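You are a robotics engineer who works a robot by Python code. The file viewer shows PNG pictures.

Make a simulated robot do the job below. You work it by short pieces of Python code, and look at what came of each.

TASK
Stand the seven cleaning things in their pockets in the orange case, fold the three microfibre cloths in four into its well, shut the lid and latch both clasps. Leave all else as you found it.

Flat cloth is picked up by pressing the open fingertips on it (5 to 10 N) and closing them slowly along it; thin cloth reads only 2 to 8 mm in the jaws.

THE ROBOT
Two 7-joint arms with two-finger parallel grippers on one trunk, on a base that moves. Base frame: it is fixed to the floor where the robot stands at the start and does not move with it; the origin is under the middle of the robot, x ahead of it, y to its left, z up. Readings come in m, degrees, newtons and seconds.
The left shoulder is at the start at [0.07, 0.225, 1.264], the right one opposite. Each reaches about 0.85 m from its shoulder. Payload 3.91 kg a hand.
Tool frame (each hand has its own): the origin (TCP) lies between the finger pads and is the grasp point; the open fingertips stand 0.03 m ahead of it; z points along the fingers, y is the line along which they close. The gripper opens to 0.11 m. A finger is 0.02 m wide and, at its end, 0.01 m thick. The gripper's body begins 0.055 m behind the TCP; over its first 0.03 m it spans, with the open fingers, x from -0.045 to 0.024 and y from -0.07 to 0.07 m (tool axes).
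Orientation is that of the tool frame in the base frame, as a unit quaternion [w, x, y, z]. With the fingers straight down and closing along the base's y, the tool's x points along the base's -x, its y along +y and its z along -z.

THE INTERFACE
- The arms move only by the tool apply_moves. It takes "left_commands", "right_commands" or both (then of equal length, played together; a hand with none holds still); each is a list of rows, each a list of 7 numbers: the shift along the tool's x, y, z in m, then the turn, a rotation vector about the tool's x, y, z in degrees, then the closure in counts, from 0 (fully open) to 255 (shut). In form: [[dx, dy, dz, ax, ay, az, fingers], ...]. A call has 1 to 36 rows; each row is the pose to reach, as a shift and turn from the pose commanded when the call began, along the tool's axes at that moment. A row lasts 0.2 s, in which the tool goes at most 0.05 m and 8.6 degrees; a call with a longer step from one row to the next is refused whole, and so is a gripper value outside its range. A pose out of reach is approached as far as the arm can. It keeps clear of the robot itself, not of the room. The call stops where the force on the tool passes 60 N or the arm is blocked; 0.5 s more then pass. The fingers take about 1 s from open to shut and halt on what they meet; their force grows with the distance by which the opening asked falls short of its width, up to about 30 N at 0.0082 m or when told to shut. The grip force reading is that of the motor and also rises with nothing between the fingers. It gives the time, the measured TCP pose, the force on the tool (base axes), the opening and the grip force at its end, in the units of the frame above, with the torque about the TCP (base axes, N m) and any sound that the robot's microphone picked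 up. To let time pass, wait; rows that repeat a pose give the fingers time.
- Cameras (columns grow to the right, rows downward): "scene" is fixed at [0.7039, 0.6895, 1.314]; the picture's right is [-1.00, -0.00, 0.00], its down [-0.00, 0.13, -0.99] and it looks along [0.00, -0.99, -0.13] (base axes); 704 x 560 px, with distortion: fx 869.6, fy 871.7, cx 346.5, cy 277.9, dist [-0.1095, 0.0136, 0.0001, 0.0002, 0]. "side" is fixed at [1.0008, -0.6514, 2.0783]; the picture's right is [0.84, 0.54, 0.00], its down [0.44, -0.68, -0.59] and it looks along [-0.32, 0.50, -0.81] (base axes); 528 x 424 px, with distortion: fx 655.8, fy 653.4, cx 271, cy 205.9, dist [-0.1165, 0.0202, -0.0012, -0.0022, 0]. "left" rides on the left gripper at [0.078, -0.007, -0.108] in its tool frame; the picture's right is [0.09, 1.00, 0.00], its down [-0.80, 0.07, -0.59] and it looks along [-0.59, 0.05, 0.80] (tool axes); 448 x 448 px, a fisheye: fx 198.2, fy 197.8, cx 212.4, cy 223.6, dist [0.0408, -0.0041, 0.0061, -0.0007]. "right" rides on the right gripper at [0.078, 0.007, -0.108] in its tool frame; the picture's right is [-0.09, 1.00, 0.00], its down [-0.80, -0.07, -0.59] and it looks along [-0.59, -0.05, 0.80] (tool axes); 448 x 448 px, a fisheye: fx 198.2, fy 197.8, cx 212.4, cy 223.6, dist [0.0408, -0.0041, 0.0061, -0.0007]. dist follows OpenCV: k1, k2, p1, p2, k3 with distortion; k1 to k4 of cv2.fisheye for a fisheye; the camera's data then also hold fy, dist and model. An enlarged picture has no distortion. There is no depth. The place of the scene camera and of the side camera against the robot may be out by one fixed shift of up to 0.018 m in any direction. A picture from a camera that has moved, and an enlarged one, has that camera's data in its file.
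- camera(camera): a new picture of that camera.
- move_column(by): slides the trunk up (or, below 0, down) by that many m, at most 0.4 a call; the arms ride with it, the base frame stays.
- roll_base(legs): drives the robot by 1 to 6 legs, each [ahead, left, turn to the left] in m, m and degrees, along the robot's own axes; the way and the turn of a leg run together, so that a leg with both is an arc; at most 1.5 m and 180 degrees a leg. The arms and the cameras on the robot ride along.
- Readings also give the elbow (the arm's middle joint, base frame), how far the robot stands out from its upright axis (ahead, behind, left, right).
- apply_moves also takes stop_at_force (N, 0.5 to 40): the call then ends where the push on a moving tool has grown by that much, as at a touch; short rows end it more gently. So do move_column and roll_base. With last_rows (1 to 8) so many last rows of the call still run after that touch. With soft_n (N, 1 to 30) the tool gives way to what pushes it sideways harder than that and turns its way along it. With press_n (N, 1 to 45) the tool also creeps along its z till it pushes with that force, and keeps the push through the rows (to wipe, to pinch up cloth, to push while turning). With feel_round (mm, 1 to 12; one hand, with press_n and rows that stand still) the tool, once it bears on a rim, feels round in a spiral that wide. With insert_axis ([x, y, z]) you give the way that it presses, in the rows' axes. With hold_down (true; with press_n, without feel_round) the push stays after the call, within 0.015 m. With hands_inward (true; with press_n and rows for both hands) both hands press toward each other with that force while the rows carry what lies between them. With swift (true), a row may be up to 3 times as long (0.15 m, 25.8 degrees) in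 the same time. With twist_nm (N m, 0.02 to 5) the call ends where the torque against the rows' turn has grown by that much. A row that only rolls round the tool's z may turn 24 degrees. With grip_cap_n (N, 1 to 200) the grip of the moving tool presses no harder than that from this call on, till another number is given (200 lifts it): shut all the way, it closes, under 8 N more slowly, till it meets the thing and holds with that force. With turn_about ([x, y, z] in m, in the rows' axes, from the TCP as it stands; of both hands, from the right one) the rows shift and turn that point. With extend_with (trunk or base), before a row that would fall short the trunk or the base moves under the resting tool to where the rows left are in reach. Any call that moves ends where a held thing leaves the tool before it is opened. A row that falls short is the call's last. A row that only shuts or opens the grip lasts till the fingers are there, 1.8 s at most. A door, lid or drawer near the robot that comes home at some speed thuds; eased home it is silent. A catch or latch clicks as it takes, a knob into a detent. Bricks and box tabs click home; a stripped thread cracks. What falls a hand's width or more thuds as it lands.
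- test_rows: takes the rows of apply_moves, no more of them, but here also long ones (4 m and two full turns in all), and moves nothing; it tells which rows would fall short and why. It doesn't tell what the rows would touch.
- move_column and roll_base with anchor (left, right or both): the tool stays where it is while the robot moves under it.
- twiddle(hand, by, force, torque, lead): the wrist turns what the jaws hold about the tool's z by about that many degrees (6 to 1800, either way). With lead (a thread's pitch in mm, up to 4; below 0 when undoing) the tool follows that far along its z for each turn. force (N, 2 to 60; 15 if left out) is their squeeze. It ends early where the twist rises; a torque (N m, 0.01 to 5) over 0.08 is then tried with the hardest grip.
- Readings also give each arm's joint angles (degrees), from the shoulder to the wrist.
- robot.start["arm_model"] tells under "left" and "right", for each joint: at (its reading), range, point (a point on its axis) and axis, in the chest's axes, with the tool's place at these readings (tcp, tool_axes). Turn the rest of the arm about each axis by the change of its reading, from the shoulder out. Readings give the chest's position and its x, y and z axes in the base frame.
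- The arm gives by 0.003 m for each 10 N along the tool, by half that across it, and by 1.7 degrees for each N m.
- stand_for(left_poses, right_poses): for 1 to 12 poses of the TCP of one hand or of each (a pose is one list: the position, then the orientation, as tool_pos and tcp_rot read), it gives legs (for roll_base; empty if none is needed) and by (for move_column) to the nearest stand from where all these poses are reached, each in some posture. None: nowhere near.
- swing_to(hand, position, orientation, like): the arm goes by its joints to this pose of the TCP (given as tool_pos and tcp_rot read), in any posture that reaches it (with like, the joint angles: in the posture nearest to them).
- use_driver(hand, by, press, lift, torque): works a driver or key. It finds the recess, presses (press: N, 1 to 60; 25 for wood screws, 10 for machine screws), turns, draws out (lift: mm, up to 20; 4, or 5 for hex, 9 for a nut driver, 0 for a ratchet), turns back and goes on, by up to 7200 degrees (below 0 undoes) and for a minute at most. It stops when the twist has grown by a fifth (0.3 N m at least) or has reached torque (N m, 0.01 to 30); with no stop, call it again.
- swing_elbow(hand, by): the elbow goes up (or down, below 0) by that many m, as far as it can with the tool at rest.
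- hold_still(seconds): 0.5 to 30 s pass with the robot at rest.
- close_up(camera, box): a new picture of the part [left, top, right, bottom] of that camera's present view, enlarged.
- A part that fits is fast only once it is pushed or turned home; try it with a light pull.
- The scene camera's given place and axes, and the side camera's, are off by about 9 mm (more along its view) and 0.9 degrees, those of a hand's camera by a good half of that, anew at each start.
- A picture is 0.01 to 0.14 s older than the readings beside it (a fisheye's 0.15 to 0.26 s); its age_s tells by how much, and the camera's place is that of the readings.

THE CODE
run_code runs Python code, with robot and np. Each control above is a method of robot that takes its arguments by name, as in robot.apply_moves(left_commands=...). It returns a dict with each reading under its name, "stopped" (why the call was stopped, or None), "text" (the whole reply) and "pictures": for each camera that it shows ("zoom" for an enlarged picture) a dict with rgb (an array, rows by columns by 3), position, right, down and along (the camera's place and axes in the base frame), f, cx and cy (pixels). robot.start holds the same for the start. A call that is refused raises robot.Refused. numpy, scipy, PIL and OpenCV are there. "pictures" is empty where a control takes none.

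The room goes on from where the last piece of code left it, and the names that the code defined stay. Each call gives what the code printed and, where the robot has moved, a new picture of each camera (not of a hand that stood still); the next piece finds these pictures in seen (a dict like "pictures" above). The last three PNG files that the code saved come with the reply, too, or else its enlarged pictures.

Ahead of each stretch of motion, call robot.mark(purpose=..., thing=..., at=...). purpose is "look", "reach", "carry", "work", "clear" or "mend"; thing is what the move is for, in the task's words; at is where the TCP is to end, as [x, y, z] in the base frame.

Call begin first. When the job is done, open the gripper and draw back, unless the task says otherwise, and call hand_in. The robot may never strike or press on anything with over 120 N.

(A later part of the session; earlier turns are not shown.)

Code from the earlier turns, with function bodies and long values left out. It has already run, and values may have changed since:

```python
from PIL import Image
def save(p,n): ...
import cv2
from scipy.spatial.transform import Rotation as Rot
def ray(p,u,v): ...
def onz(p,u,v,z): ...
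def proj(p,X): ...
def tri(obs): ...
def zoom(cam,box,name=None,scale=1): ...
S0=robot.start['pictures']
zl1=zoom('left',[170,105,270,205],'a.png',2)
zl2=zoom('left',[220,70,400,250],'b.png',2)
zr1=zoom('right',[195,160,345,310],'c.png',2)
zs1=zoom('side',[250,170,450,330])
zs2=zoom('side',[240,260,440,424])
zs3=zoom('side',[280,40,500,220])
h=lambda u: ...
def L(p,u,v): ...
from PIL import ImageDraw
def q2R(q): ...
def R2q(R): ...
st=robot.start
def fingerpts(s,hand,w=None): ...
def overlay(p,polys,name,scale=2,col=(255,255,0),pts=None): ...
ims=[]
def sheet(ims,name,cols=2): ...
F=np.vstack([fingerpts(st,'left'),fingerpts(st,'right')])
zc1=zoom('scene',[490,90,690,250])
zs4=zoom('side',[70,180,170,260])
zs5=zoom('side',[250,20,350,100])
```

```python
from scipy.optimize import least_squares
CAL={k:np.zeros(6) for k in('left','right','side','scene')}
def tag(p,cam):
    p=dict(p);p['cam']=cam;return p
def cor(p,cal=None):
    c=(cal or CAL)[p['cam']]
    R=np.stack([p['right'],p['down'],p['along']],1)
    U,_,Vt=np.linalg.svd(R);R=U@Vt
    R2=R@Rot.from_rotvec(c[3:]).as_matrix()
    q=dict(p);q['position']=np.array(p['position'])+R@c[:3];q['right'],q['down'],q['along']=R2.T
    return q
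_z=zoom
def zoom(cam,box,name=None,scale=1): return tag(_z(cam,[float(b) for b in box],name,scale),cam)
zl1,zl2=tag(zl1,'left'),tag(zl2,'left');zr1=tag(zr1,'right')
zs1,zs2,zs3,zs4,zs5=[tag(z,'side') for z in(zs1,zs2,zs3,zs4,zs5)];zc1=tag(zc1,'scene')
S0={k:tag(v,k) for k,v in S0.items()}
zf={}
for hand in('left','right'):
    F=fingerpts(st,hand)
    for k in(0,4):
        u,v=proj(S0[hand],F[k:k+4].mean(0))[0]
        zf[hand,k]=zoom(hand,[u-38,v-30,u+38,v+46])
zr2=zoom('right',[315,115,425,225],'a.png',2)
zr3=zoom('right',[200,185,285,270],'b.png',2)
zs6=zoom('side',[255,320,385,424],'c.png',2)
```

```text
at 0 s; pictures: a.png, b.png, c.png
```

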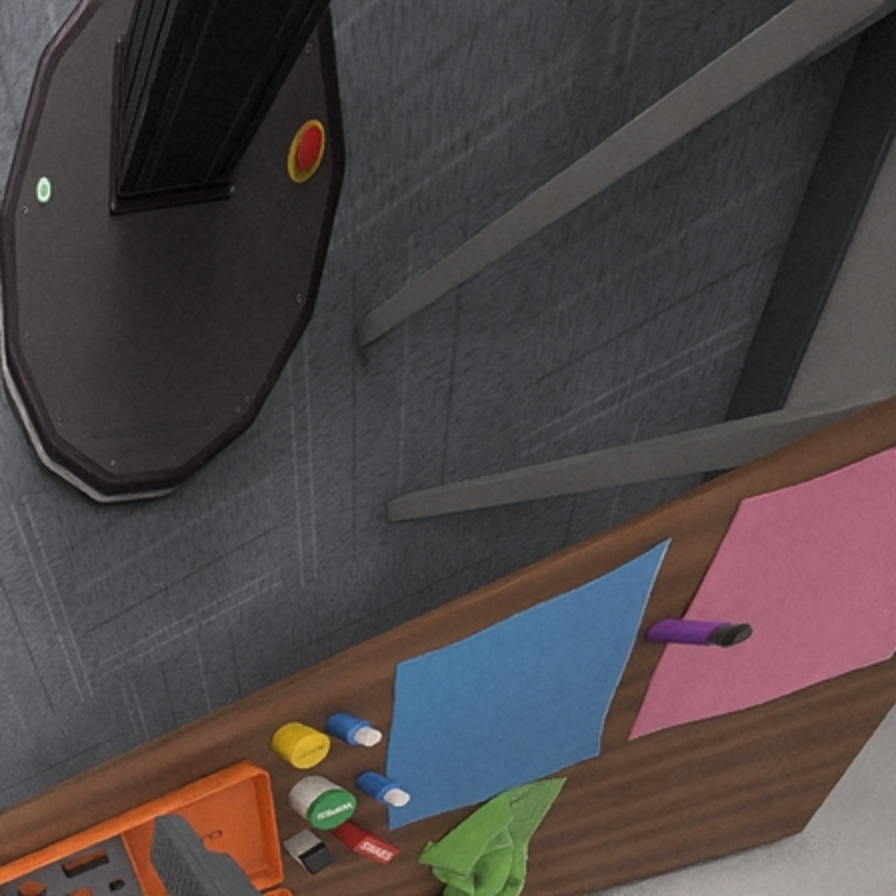

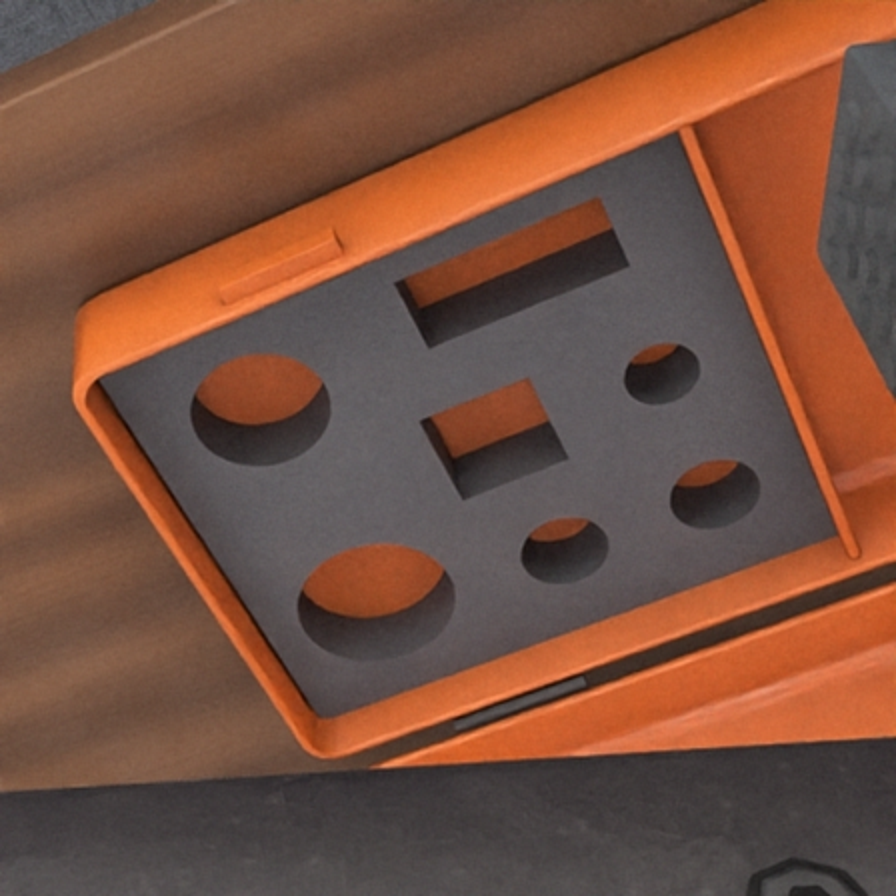

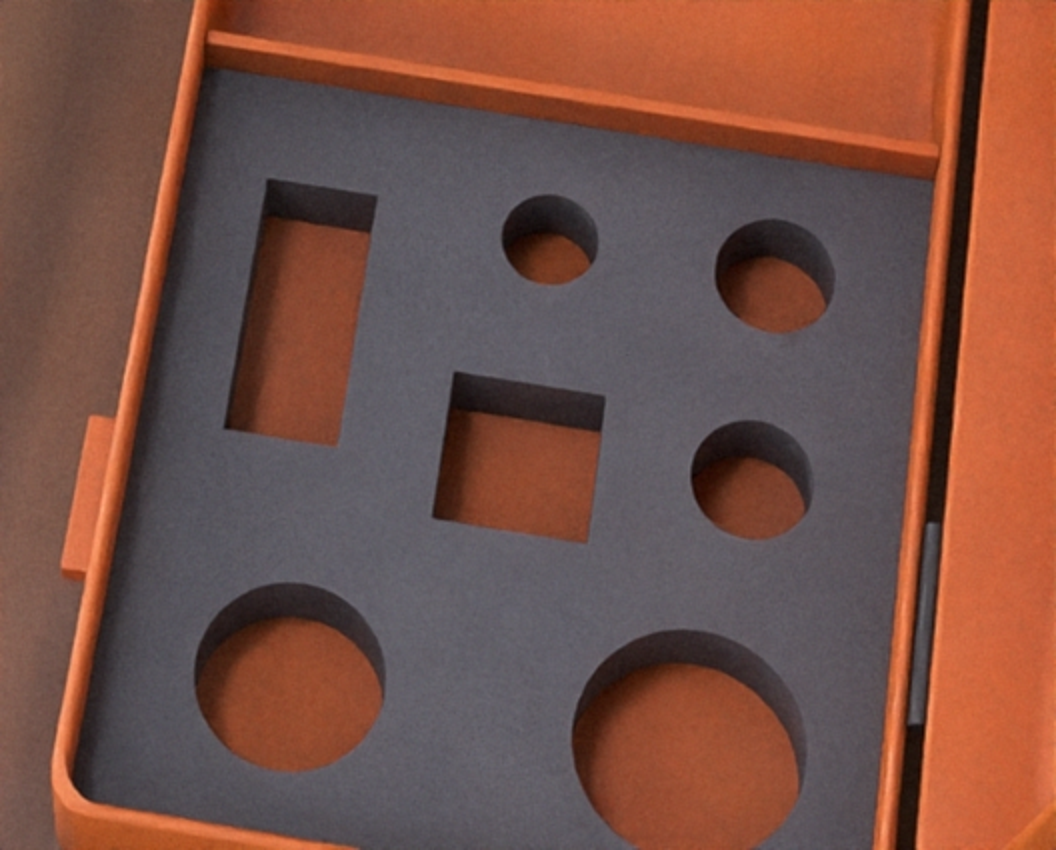

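```python
OBS=[]  # (pic,u,v,id,sigma_px)
FIX={}
def ob(p,u,v,i,s=1,sig=1.0): OBS.append((p,(u+0.5)/s-0.5,(v+0.5)/s-0.5,i,sig))
def tp(s,hand,x): return np.array(s[hand+'_tool_pos'])+q2R(s[hand+'_tcp_rot'])@np.array(x)
w=0.055
for hand,pk in(('left',[(0,257,107,271,212),(4,192,102,160,207)]),('right',[(0,273,162,302,257),(4,177,170,162,267)])):
    for k,u1,v1,u2,v2 in pk:
        sg=-1 if k==0 else 1
        FIX[f'{hand}{k}n']=tp(st,hand,[.0095,sg*w,.0295]);FIX[f'{hand}{k}f']=tp(st,hand,[-.0095,sg*w,.0295])
        ob(zf[hand,k],u1,v1,f'{hand}{k}n',1,5);ob(zf[hand,k],u2,v2,f'{hand}{k}f',1,5)
# scene: finger end centres
for hand,sg,u,v in(('left',-1,600,664),('left',1,990,716),('right',-1,376,933),('right',1,560,995)):
    FIX[f'{hand}{sg}c']=tp(st,hand,[0,sg*(w+.005),.03]); ob(zc1,u,v,f'{hand}{sg}c',2,3)
# side: outer tip edge middle of the -y fingers
FIX['r-o']=tp(st,'right',[0,-w-.009,.029]);ob(zs4,128,400,'r-o',1,3)
FIX['l-o']=tp(st,'left',[0,-w-.009,.029]);ob(zs5,667-528,361,'l-o',1,3)
# table plane points
for i,a,b,c in(('t_bnr',(zl1,553,49,2),(zs1,107,71,1),(zr2,397,663,2)),('t_bfr',(zl1,683,698,2),(zs1,376,106,1),(zr2,389,829,2)),
 ('t_bnl',(zl2,312,498,2),(zs3,62,202,1),(zr2,671,538,2)),('t_bfl',(zl2,301,694,2),(zs3,282,229,1),(zr2,598,755,2)),
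 ('t_pnr',(zl2,359,475,2),(zs3,65,169,1),(zr2,743,499,2)),('t_pfr',(zl2,324,683,2),(zs3,278,208,1),(zr2,629,739,2)),
 ('t_pnl',(zl2,602,408,2),(zs3,109,34,1),None),('t_pfl',(zl2,500,646,2),(zs3,306,68,1),None),
 ('g1',(zl2,282,712,2),(zs3,300,251,1),(zr2,567,778,2)),
 ('putty',(zl1,244,298,2),(zs1,123,154,1),(zr1,806,41,2)),('wipes',(zl1,371,545,2),(zs1,233,149,1),(zr1,858,178,2)),
 ('f_r1',(zr3,395,283,2),(zs6,224,429,2),(zf['left',0],42,71,1)),('f_r2',(zr3,601,198,2),(zs6,267,179,2),(zf['left',0],140,41,1)),
 ('f_r3',(zr3,629,266,2),(zs6,378,196,2),(zf['left',0],163,81,1)),('f_r4',(zr3,429,348,2),(zs6,336,446,2),(zf['left',0],67,113,1)),
 ('f_s1',(zr3,419,420,2),(zs6,432,517,2),(zf['left',0],78,155,1)),('f_s2',(zr3,529,378,2),(zs6,454,372,2),(zf['left',0],131,139,1)),
 ('f_s3',(zr3,568,458,2),(zs6,606,395,2),None),('f_s4',(zr3,463,499,2),(zs6,587,543,2),None),
 ('btn',(zl2,150,106,2),(zs4,407,201,1),(zr2,310,149,2))):
    for o in(a,b,c):
        if o: ob(o[0],o[1],o[2],i,o[3],1.0)
PRI={'left':(.004,.5),'right':(.004,.5),'side':(.015,.9),'scene':(.015,.9)}
PTS={}
def BA(verbose=True,planes=('t_','f_')):
    global CAL
    ids=sorted({o[3] for o in OBS if o[3] not in FIX})
    cams=list(CAL)
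    X0=[]
    for i in ids:
        X0.append(PTS[i] if i in PTS else tri([(cor(o[0]),o[1],o[2]) for o in OBS if o[3]==i])[0])
    x0=np.concatenate([np.concatenate([CAL[c] for c in cams]),np.ravel(X0)])
    groups={}
    for n,o in enumerate(OBS): groups.setdefault(id(o[0]),[]).append(n)
    def f(x,det=False):
        cal={c:x[6*k:6*k+6] for k,c in enumerate(cams)};P=dict(zip(ids,x[24:].reshape(-1,3)));P.update(FIX)
        r=np.zeros((len(OBS),2))
        for g in groups.values():
            p=cor(OBS[g[0]][0],cal)
            r[g]=(proj(p,np.array([P[OBS[n][3]] for n in g]))-np.array([OBS[n][1:3] for n in g]))/np.array([[OBS[n][4]] for n in g])
        if det: return r,cal,P
        e=[r.ravel()]
        for c in cams: e+= [cal[c][:3]/PRI[c][0],cal[c][3:]/np.radians(PRI[c][1])]
        for pl in planes:
            z=np.array([P[i][2] for i in ids if i.startswith(pl)])
            if len(z): e.append((z-z.mean())/(0.0008 if pl=='t_' else 0.0002))
        return np.concatenate(e)
    s=least_squares(f,x0,loss='soft_l1',f_scale=2,x_scale=0.01)
    r,cal,P=f(s.x,True);CAL.update(cal);PTS.update({i:P[i] for i in ids})
    if verbose:
        for c in cams: print(c,cal[c][:3]*1000,np.degrees(cal[c][3:]))
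        print('rms',np.sqrt((r**2).mean()))
        for o,e in zip(OBS,r):
            if np.abs(e).max()>2: print(' out',o[0]['cam'],o[3],e)
BA()
for i in PTS: print(i,PTS[i])
```

```text
left [1.0343 3.7758 1.2767] [-0.413  -0.0057 -0.0721]
right [-2.323  -2.8054 -4.2165] [0.1719 0.3908 0.0757]
side [-5.5608  3.6428  6.3186] [ 0.1674 -0.6767  0.66  ]
scene [-1.386   9.0643 14.7254] [-0.5474  0.3155  0.2776]
rms 0.604147894206251
 out side f_r2 [ 2.1492 -0.4381]
 out left f_r4 [ 3.2029 -0.306 ]
btn [-0.0781  0.1836  0.2744]
f_r1 [ 0.726  -0.2307  0.8322]
f_r2 [ 0.7004 -0.1669  0.8321]
f_r3 [ 0.7261 -0.1567  0.8322]
f_r4 [ 0.7523 -0.2201  0.8323]
f_s1 [ 0.7819 -0.2225  0.8322]
f_s2 [ 0.7675 -0.1865  0.8321]
f_s3 [ 0.8025 -0.172   0.8322]
f_s4 [ 0.8175 -0.2076  0.8321]
g1 [0.6634 0.4782 0.8026]
putty [0.5737 0.0741 0.8495]
t_bfl [0.6321 0.4965 0.8035]
t_bfr [0.7265 0.2691 0.8036]
t_bnl [0.3994 0.4014 0.8035]
t_bnr [0.4955 0.1742 0.8033]
t_pfl [0.5377 0.7562 0.8034]
t_pfr [0.6137 0.5235 0.8034]
t_pnl [0.2987 0.6838 0.8034]
t_pnr [0.3746 0.4485 0.8035]
wipes [0.6534 0.1254 0.8561]
at 0 s; pictures: none, as the robot has not moved
```

```python
TH=np.radians(22.0)
U=np.array([np.cos(TH),np.sin(TH),0]);V=np.array([-np.sin(TH),np.cos(TH),0]);Z=np.array([0,0,1.])
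def W(u,v,z): return u*U+v*V+z*Z
def T(X): X=np.array(X);return np.stack([X@U,X@V,X@Z],-1)
def ortho(p,u0,u1,v0,v1,z,res=0.001,grid=0.05,name=None,raw=False):
    # picture: up = +u (away from robot), left = +v
    p=cor(p)
    us=np.arange(u1,u0,-res);vs=np.arange(v1,v0,-res)
    UU,VV=np.meshgrid(us,vs,indexing='ij')
    X=UU[...,None]*U+VV[...,None]*V+z*Z
    uv=proj(p,X.reshape(-1,3)).reshape(len(us),len(vs),2).astype(np.float32)
    a=cv2.remap(p['rgb'],uv[...,0],uv[...,1],cv2.INTER_CUBIC)
    if raw: return a,us,vs
    im=Image.fromarray(a);d=ImageDraw.Draw(im,'RGBA')
    if grid:
        for u in np.arange(np.ceil(u0/grid)*grid,u1,grid):
            y=(u1-u)/res;d.line([(0,y),(im.width,y)],fill=(255,255,255,60));d.text((2,y-11),f'{u:.2f}',fill=(255,255,0,255))
        for v in np.arange(np.ceil(v0/grid)*grid,v1,grid):
            x=(v1-v)/res;d.line([(x,0),(x,im.height)],fill=(255,255,255,60));d.text((x+2,2),f'{v:.2f}',fill=(255,255,0,255))
    if name: im.save(name)
    return im
ortho(S0['side'],0.1,1.2,-0.75,0.75,0.802,0.0012,0.1,'a.png')
ortho(zs6,0.56,0.80,-0.60,-0.38,0.8322,0.00025,0.02,'b.png')
for i in PTS: print(i,T(PTS[i]))
print('legs',T(tri([(cor(zr2),h(365),h(342)),(cor(zl2),h(246),h(325)),(cor(S0['side']),228,220)])[0]),T(onz(cor(zr2),h(392),h(512),0)),T(onz(cor(S0['right']),176,203,0)))
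print('other table corner', T(onz(cor(S0['side']),222,76,0.75)))
```

```text
btn [-0.0036  0.1995  0.2744]
f_r1 [ 0.5867 -0.4859  0.8322]
f_r2 [ 0.5869 -0.4171  0.8321]
f_r3 [ 0.6146 -0.4173  0.8322]
f_r4 [ 0.6151 -0.4858  0.8323]
f_s1 [ 0.6417 -0.4992  0.8322]
f_s2 [ 0.6417 -0.4604  0.8321]
f_s3 [ 0.6796 -0.4601  0.8322]
f_s4 [ 0.6801 -0.4987  0.8321]
g1 [0.7942 0.1949 0.8026]
putty [ 0.5597 -0.1462  0.8495]
t_bfl [0.772  0.2235 0.8035]
t_bfr [ 0.7744 -0.0226  0.8036]
t_bnl [0.5207 0.2226 0.8035]
t_bnr [ 0.5247 -0.0241  0.8033]
t_pfl [0.7818 0.4997 0.8034]
t_pfr [0.7651 0.2555 0.8034]
t_pnl [0.5331 0.5221 0.8034]
t_pnr [0.5153 0.2756 0.8035]
wipes [ 0.6528 -0.1285  0.8561]
legs [0.2172 0.4224 0.024 ] [0.5457 0.5075 0.    ] [ 0.8226 -1.0199  0.    ]
other table corner [0.2416 0.4251 0.75  ]
at 0 s; pictures: a.png, b.png
```

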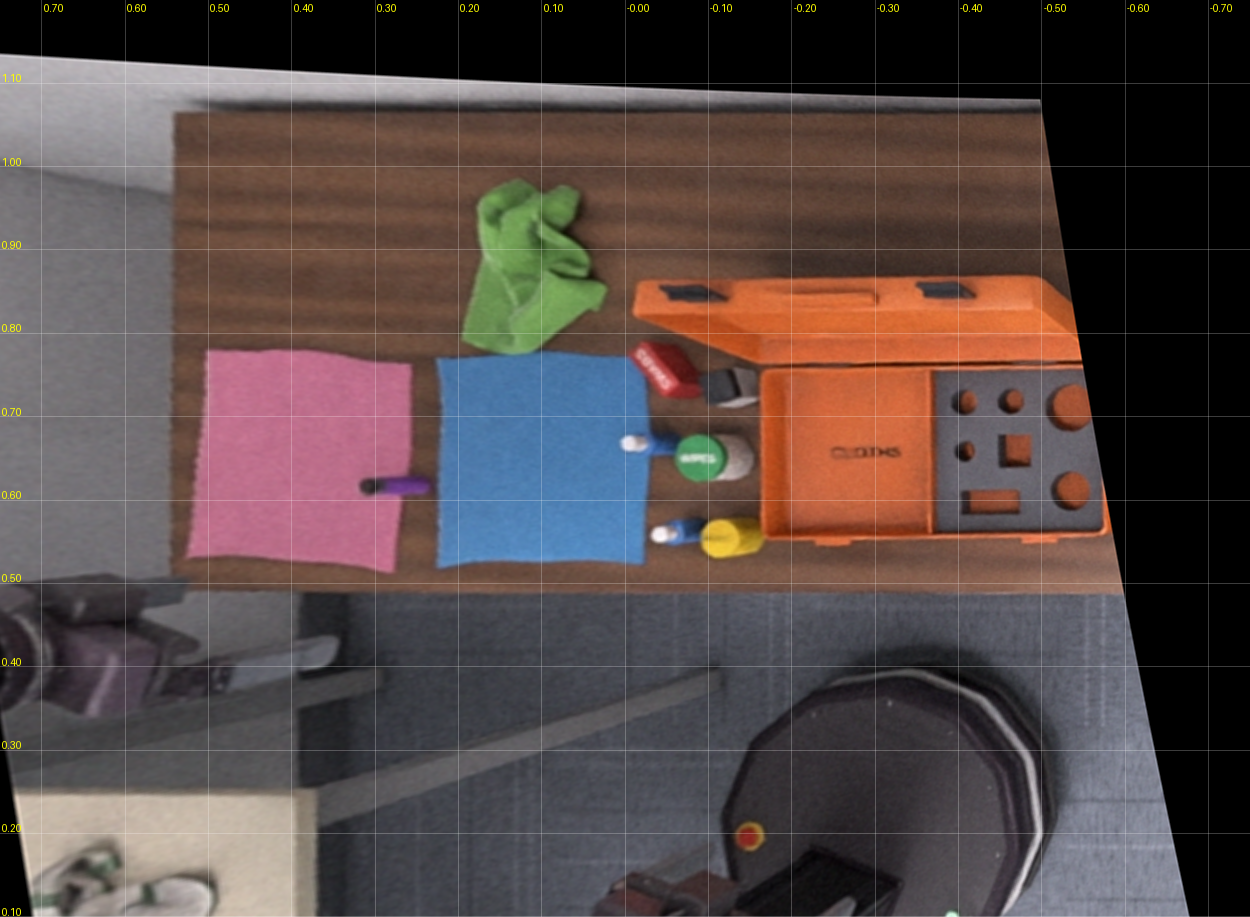

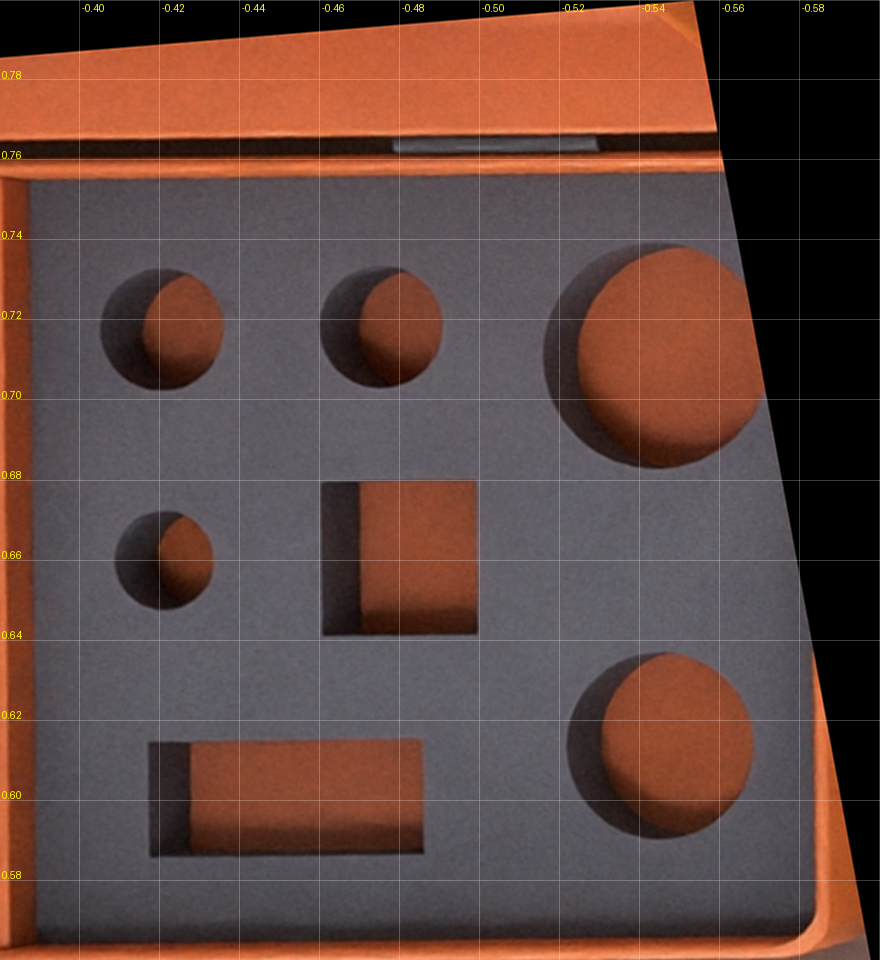

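```python
zs7=zoom('side',[280,185,410,290],'a.png',2)
zl3=zoom('left',[185,115,260,200],'b.png',2)
zs8=zoom('side',[310,85,380,141]); zl4=zoom('left',[300,100,350,150]); zr4=zoom('right',[400,130,440,165])
sheet([Image.fromarray(z['rgb']) for z in(zs8,zl4,zr4)],'c.png',3)
```

```text
at 0 s; pictures: a.png, b.png, c.png
```

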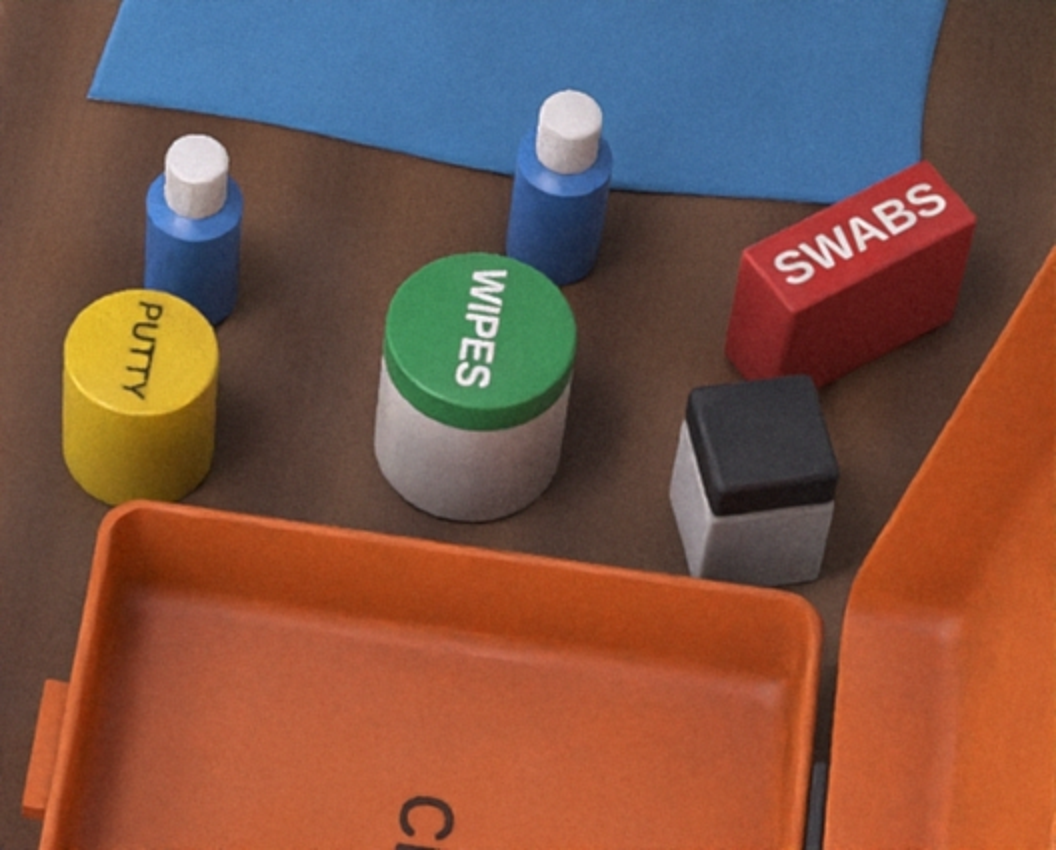

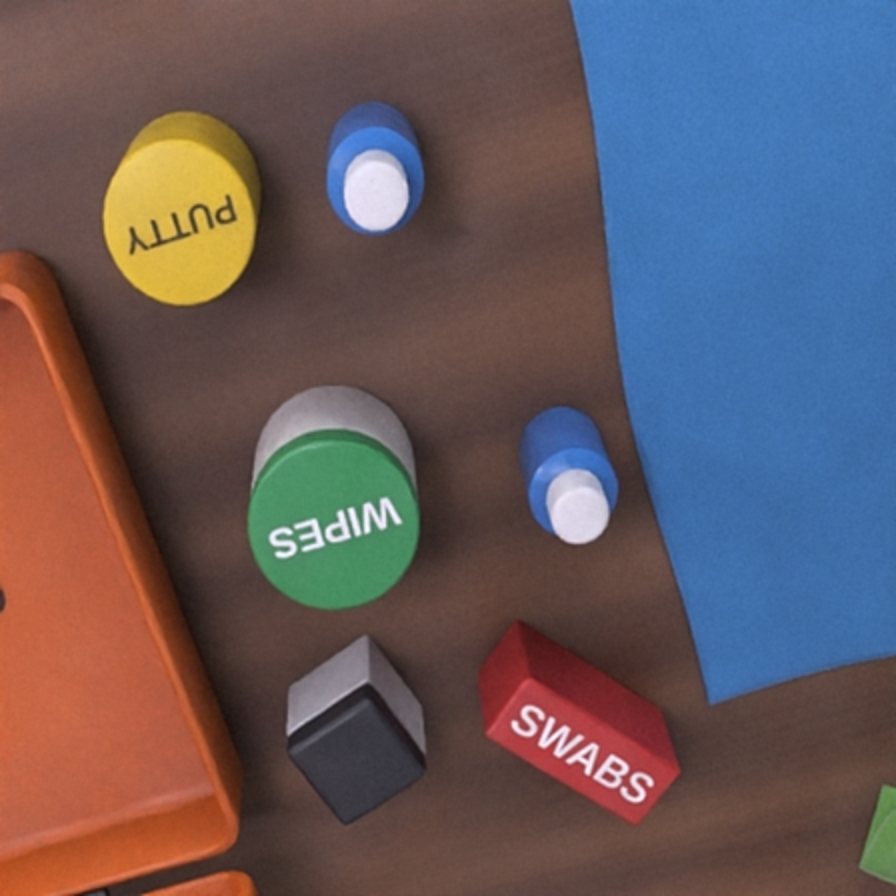

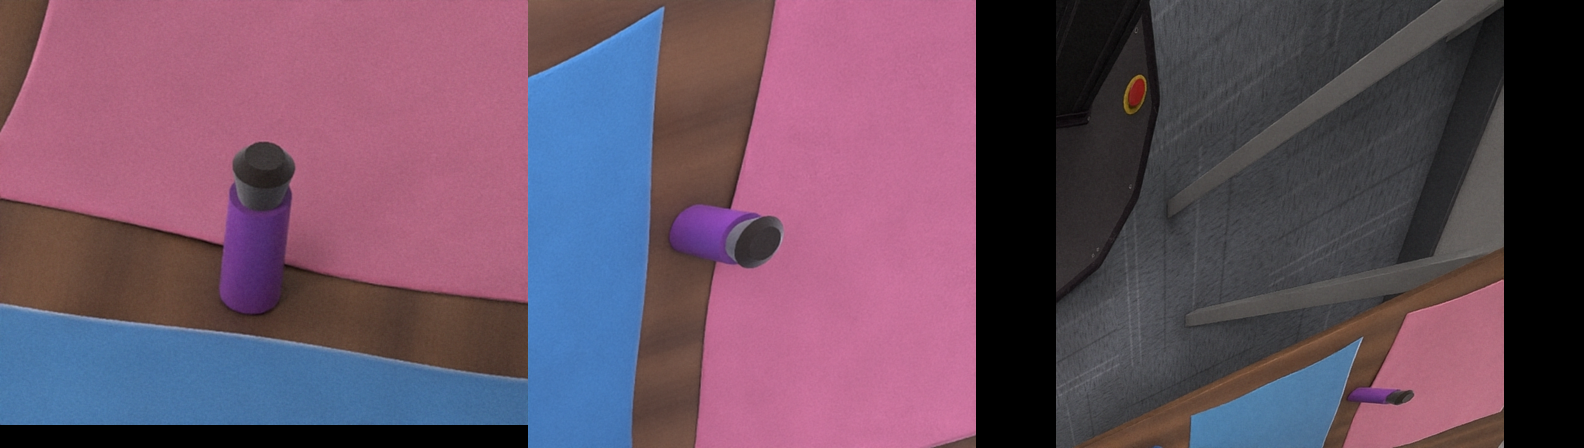

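```python
def t2(*a):
    X,e=tri([(cor(p),(u+.5)/s-.5,(v+.5)/s-.5) for p,u,v,s in a]);return T(X),round(max(e)*1000,1)
print('putty',t2((zs7,141,352,2),(zl3,181,222,2)))
print('wipes',t2((zs7,481,332,2),(zl3,334,526,2)))
print('b1',t2((zs7,197,159,2),(zl3,376,197,2)))
print('b2',t2((zs7,571,114,2),(zl3,580,514,2)))
print('brush',t2((zs8,264,155,1),(zl4,758-528,242,1)))
sw=[t2((zs7,*a,2),(zl3,*b,2)) for a,b in(((743,252),(513,684)),((926,161),(679,770)),((977,219),(637,824)),((795,311),(486,735)))]
print(sw)
sq=[t2((zs7,*a,2),(zl3,*b,2)) for a,b in(((689,388),(367,698)),((811,375),(424,770)),((838,474),(346,824)),((718,490),(290,750)))]
print(sq)
sqb=[T(onz(cor(zl3),h(a),h(b),0.802)) for a,b in((366,635),(289,686),(424,710))];print(sqb)
print([T(onz(cor(zl3),h(a),h(b),0.802)) for a,b in((518,621),(480,672),(661,708))])
print([T(onz(cor(zs7),h(a),h(b),0.802)) for a,b in((725,350),(949,320))])
```

```text
putty (array([ 0.5601, -0.1463,  0.8494]), 0.3)
wipes (array([ 0.6538, -0.1291,  0.8588]), 0.4)
b1 (array([ 0.5668, -0.0901,  0.868 ]), 0.4)
b2 (array([ 0.6696, -0.0551,  0.8674]), 0.2)
brush (array([0.6199, 0.2399, 0.8725]), 1.1)
[(array([ 0.7227, -0.0879,  0.857 ]), 0.5), (array([ 0.7722, -0.0411,  0.8505]), 0.1), (array([ 0.7883, -0.0592,  0.8505]), 0.3), (array([ 0.7398, -0.1015,  0.8516]), 0.1)]
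[(array([ 0.7131, -0.1359,  0.856 ]), 0.3), (array([ 0.7456, -0.1246,  0.854 ]), 0.5), (array([ 0.7564, -0.1564,  0.8548]), 0.3), (array([ 0.7245, -0.1666,  0.8536]), 0.3)]
[array([ 0.7135, -0.1357,  0.802 ]), array([ 0.7239, -0.1679,  0.802 ]), array([ 0.7472, -0.1235,  0.802 ])]
[array([ 0.7242, -0.0826,  0.802 ]), array([ 0.7389, -0.1002,  0.802 ]), array([ 0.7716, -0.0404,  0.802 ])]
[array([ 0.7234, -0.0833,  0.802 ]), array([ 0.7869, -0.0611,  0.802 ])]
at 0 s; pictures: none, as the robot has not moved
```

```python
ZT=0.802
def circ(u,v,z,d): return np.array([W(u+d/2*np.cos(a),v+d/2*np.sin(a),z) for a in np.linspace(0,2*np.pi,40)])
def rect(u,v,z,l,w,ang):
    a=np.radians(ang);e=np.array([np.cos(a),np.sin(a)]);n=np.array([-e[1],e[0]])
    return np.array([W(*(np.array([u,v])+i*l/2*e+j*w/2*n),z) for i,j in((1,1),(1,-1),(-1,-1),(-1,1))])
def models():
    M=[]
    for z in(ZT,.8494): M.append(circ(.5601,-.1463,z,.042))
    for z in(ZT,.858): M.append(circ(.6535,-.129,z,.052))
    for c in((.5668,-.0901),(.6696,-.0551)):
        M+=[circ(*c,ZT,.026),circ(*c,.847,.026),circ(*c,.868,.017)]
    for z in(ZT,.851): M.append(rect(.7555,-.0712,z,.064,.024,41))
    for z in(ZT,.854): M.append(rect(.7352,-.1457,z,.034,.034,19))
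    M+=[circ(.6199,.2399,ZT,.02),circ(.6199,.2399,.852,.02),circ(.6199,.2399,.8725,.012)]
    return M
sheet([overlay(cor(zs7),models(),None,2),overlay(cor(zl3),models(),None,2)],'a.png')
sheet([overlay(cor(zs8),models(),None,1),overlay(cor(zl4),models(),None,1)],'b.png')
zs9=zoom('side',[370,205,460,400],'c.png',2)
```

```text
at 0 s; pictures: b.png, c.png
```

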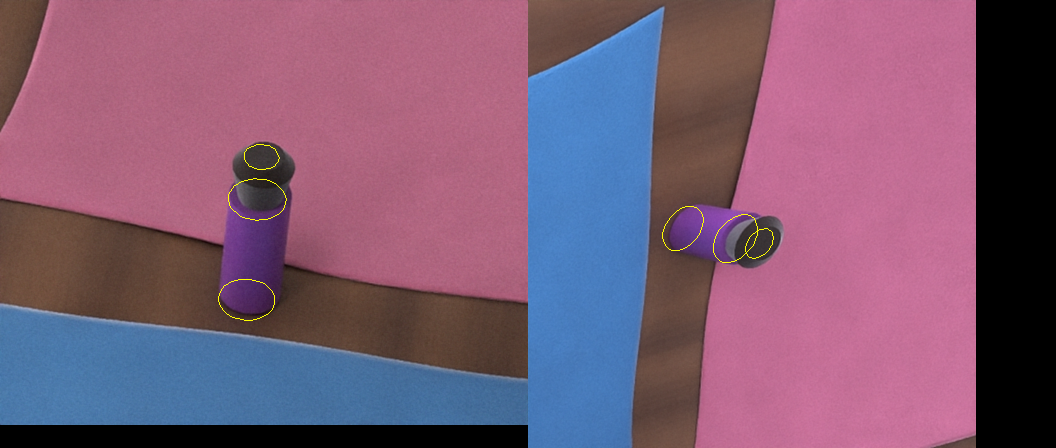

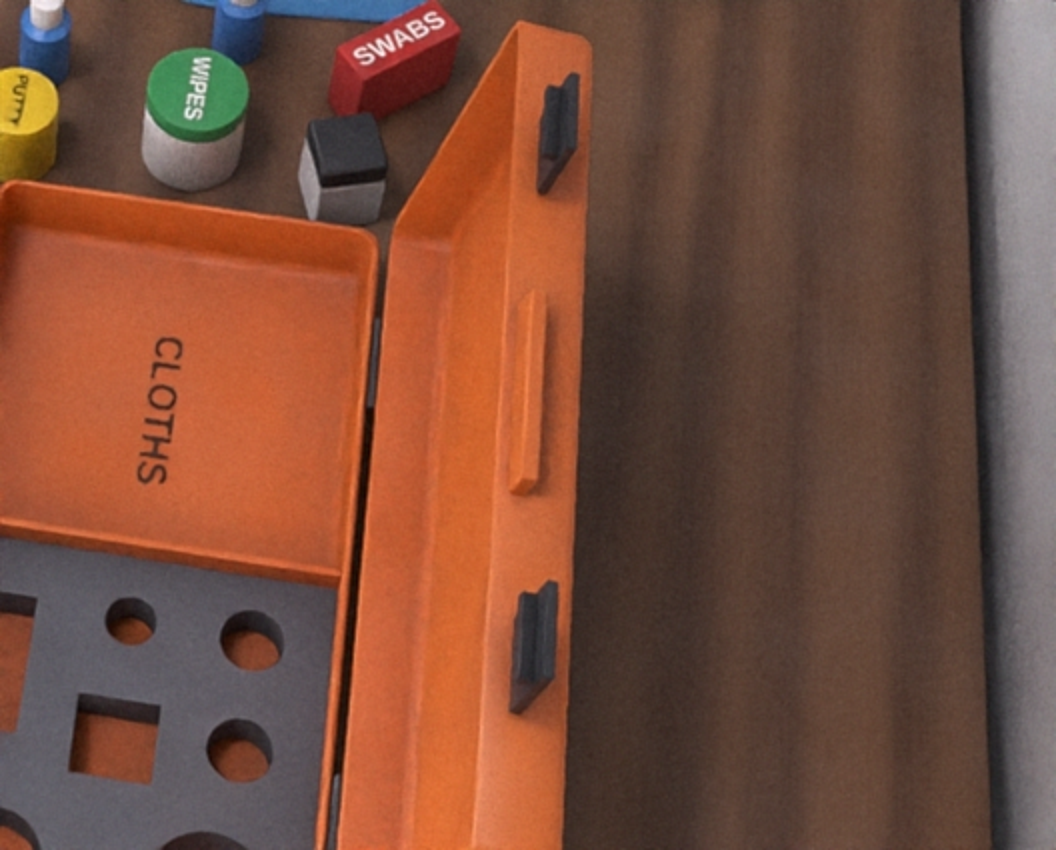

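View /workdir/runs/start0/a.png

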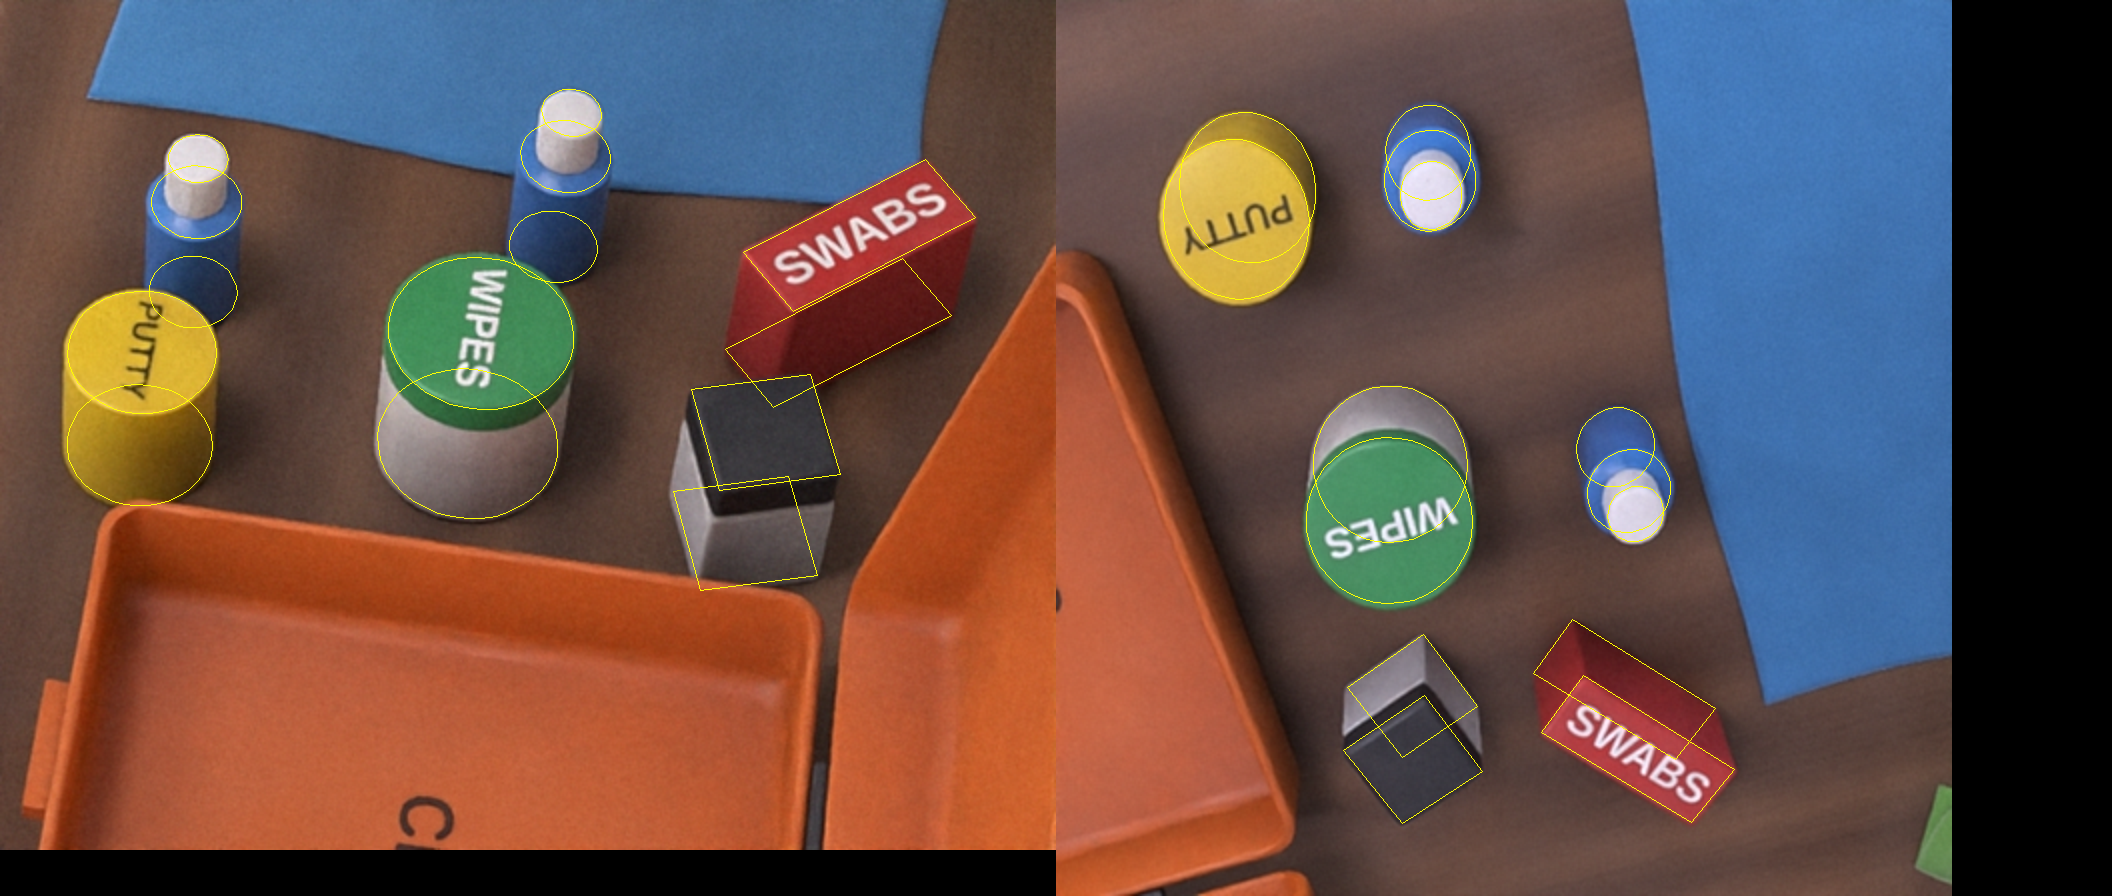

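```python
zc2=zoom('scene',[40,350,340,560],'c.png',2)
zl5=zoom('left',[110,130,230,255],'b.png',2)
```

```text
at 0 s; pictures: c.png, b.png
```

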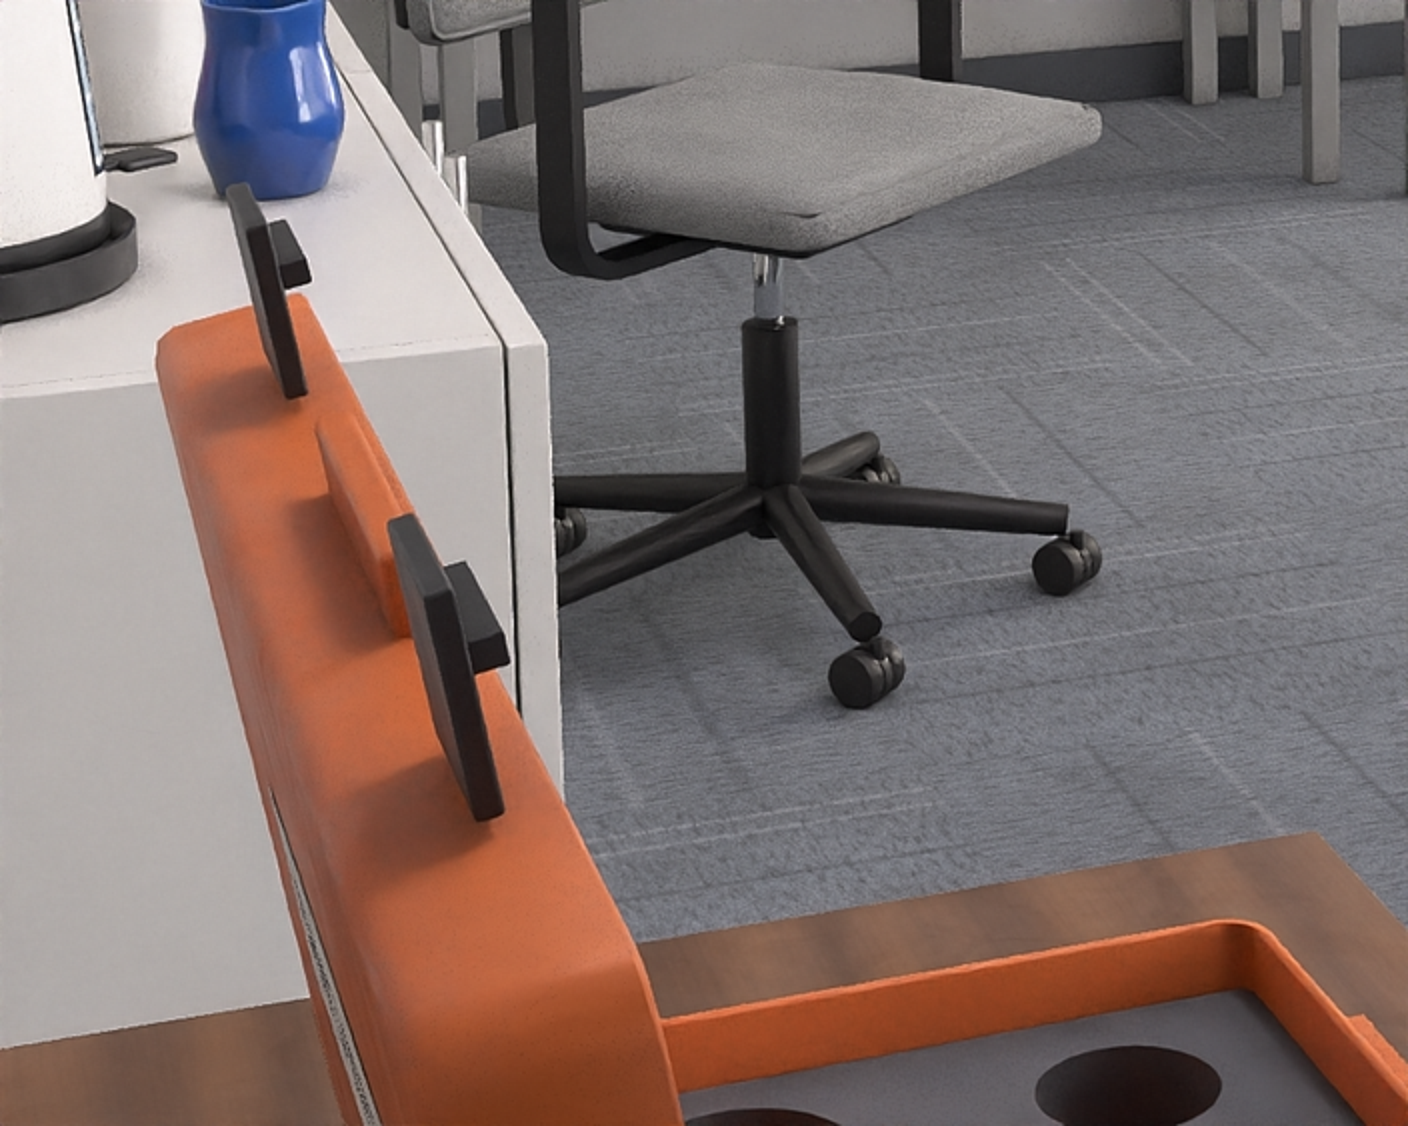

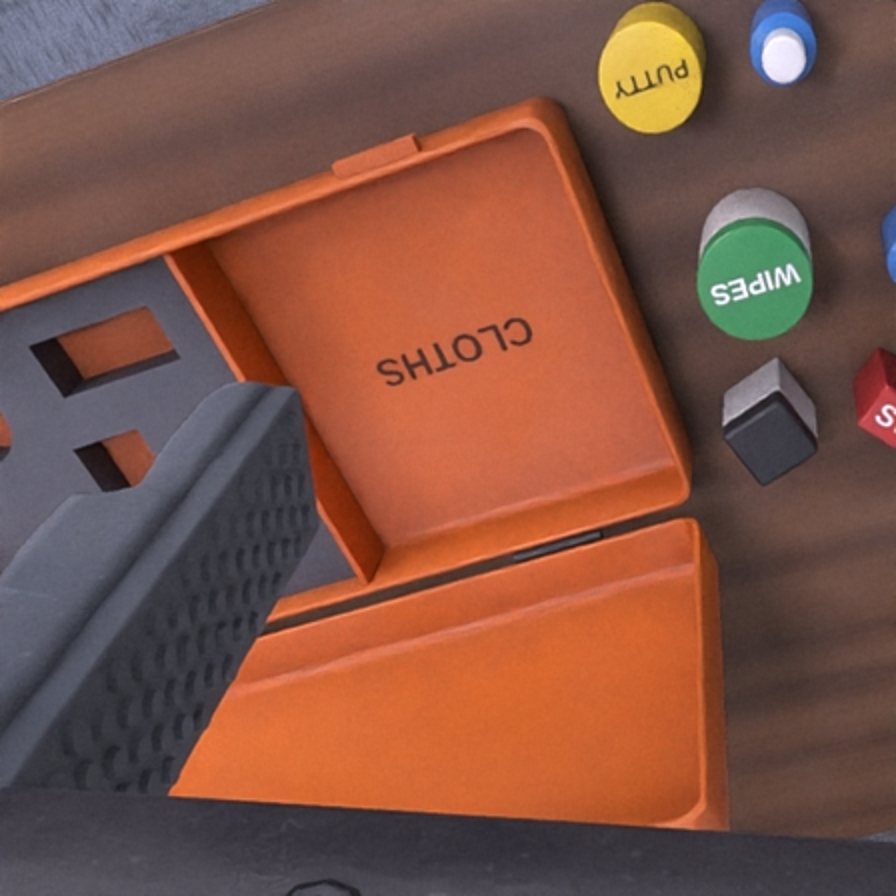

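```python
ob(zc2,1128,1087,'f_putty',2,2);ob(zs6,289,676,'f_putty',2,1.5);ob(zr3,260,409,'f_putty',2,1.5)
ob(zc2,437,593,'clL+top',2,2);ob(zs9,574,75,'clL+top',2,1.5)
ob(zc2,401,518,'clL-top',2,2);ob(zs9,572,152,'clL-top',2,1.5)
ob(zc2,258,230,'clR+top',2,2);ob(zs9,551,582,'clR+top',2,1.5)
ob(zc2,237,187,'clR-top',2,2);ob(zs9,549,678,'clR-top',2,1.5)
BA()
for i in PTS:
    if i[:2] in('cl','f_'):print(i,T(PTS[i]))
print('div far',t2((zs6,936,150,2),(zr3,853,553,2),(zl5,366,581,2)))
print('div near',t2((zs6,208,37,2),(zr3,686,129,2),(zl5,168,257,2)))
print('catchL +',t2((zs7,46,680,2),(zl5,413,133,2)),'catchL -',t2((zs7,22,808,2),(zl5,332,165,2)))
print('catchR +',t2((zs6,90,416,2),(zr3,335,243,2)),'catchR -',t2((zs6,62,569,2),(zr3,224,300,2)))
print('hinge L+',t2((zs9,378,320,2),(zl5,601,535,2)),'L-',t2((zs9,371,406,2),(zl5,514,557,2)))
print('hinge R+',t2((zs6,934,524,2),(zr3,584,683,2)),'R-',t2((zs6,917,722,2),(zr3,455,725,2)))
print('rim far-left',t2((zs7,812,602,2),(zl5,686,497,2)),'near-left',t2((zs7,112,511,2),(zl5,539,115,2)),'near right',t2((zs6,68,798,2),(zr3,80,393,2)))
print('C',t2((zs7,426,797,2),(zl5,531,331,2)))
def onv(p,u,v,vv,s=2):
    o,d=ray(cor(p),(u+.5)/s-.5,(v+.5)/s-.5);return T(o+d*(vv-o@V)/(d@V))
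print('lid rim top left',onv(zs9,520,22,-.19),onv(zs9,588,40,-.19))
print('clasp pivot',onv(zc2,489,815,-.238),onv(zc2,437,593,-.238),onv(zc2,508,655,-.238),onv(zs9,542,193,-.278))
print('handle',t2((zc2,398,637,2),(zs9,522,305,2)),onv(zs9,522,480,-.425),onv(zs9,538,290,-.345))
```

```text
left [0.9757 3.6595 1.324 ] [-0.4525  0.0177 -0.0717]
right [-2.3115 -2.9037 -4.1894] [0.1366 0.3883 0.0665]
side [-5.6895  2.9545  5.2359] [ 0.1316 -0.6571  0.6347]
scene [ 4.7341  7.6236 28.8556] [-0.6722  0.1886 -0.085 ]
rms 0.5650580855366119
 out side f_r2 [ 2.1825 -0.4403]
 out left f_r4 [ 3.1936 -0.3   ]
f_r1 [ 0.5872 -0.4861  0.8318]
f_r2 [ 0.5874 -0.4173  0.8317]
f_r3 [ 0.6151 -0.4174  0.8318]
f_r4 [ 0.6156 -0.486   0.8319]
f_s1 [ 0.6422 -0.4994  0.8318]
f_s2 [ 0.6423 -0.4606  0.8317]
f_s3 [ 0.6803 -0.4603  0.8318]
f_s4 [ 0.6808 -0.4989  0.8317]
clL+top [ 0.8168 -0.2528  1.0872]
clL-top [ 0.8171 -0.2925  1.0866]
clR+top [ 0.8194 -0.4909  1.0862]
clR-top [ 0.8202 -0.5299  1.0863]
f_putty [ 0.6139 -0.5452  0.8317]
div far (array([ 0.7546, -0.3852,  0.8441]), 0.7)
div near (array([ 0.5667, -0.3875,  0.8467]), 1.3)
catchL + (array([ 0.5521, -0.2545,  0.8447]), 0.0) catchL - (array([ 0.5531, -0.295 ,  0.8453]), 0.4)
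catchR + (array([ 0.5554, -0.4948,  0.8475]), 0.4) catchR - (array([ 0.557 , -0.5341,  0.849 ]), 1.4)
hinge L+ (array([ 0.7605, -0.2477,  0.8523]), 0.5) L- (array([ 0.7607, -0.2972,  0.8521]), 0.4)
hinge R+ (array([ 0.763 , -0.4873,  0.852 ]), 0.5) R- (array([ 0.7637, -0.5362,  0.8502]), 0.8)
rim far-left (array([ 0.7535, -0.1972,  0.8511]), 0.2) near-left (array([ 0.5609, -0.1985,  0.8461]), 0.2) near right (array([ 0.5687, -0.5894,  0.8492]), 0.4)
C (array([ 0.6591, -0.2516,  0.8099]), 1.5)
lid rim top left [ 0.7978 -0.19    1.0367] [ 0.8297 -0.19    1.0303]
clasp pivot [ 0.8123 -0.238   1.0562] [ 0.8189 -0.238   1.0925] [ 0.8086 -0.238   1.0812] [ 0.8134 -0.278   1.0311]
handle (array([ 0.8089, -0.3465,  1.0463]), 2.8) [ 0.8117 -0.425   1.04  ] [ 0.8109 -0.345   1.0582]
at 0 s; pictures: none, as the robot has not moved
```

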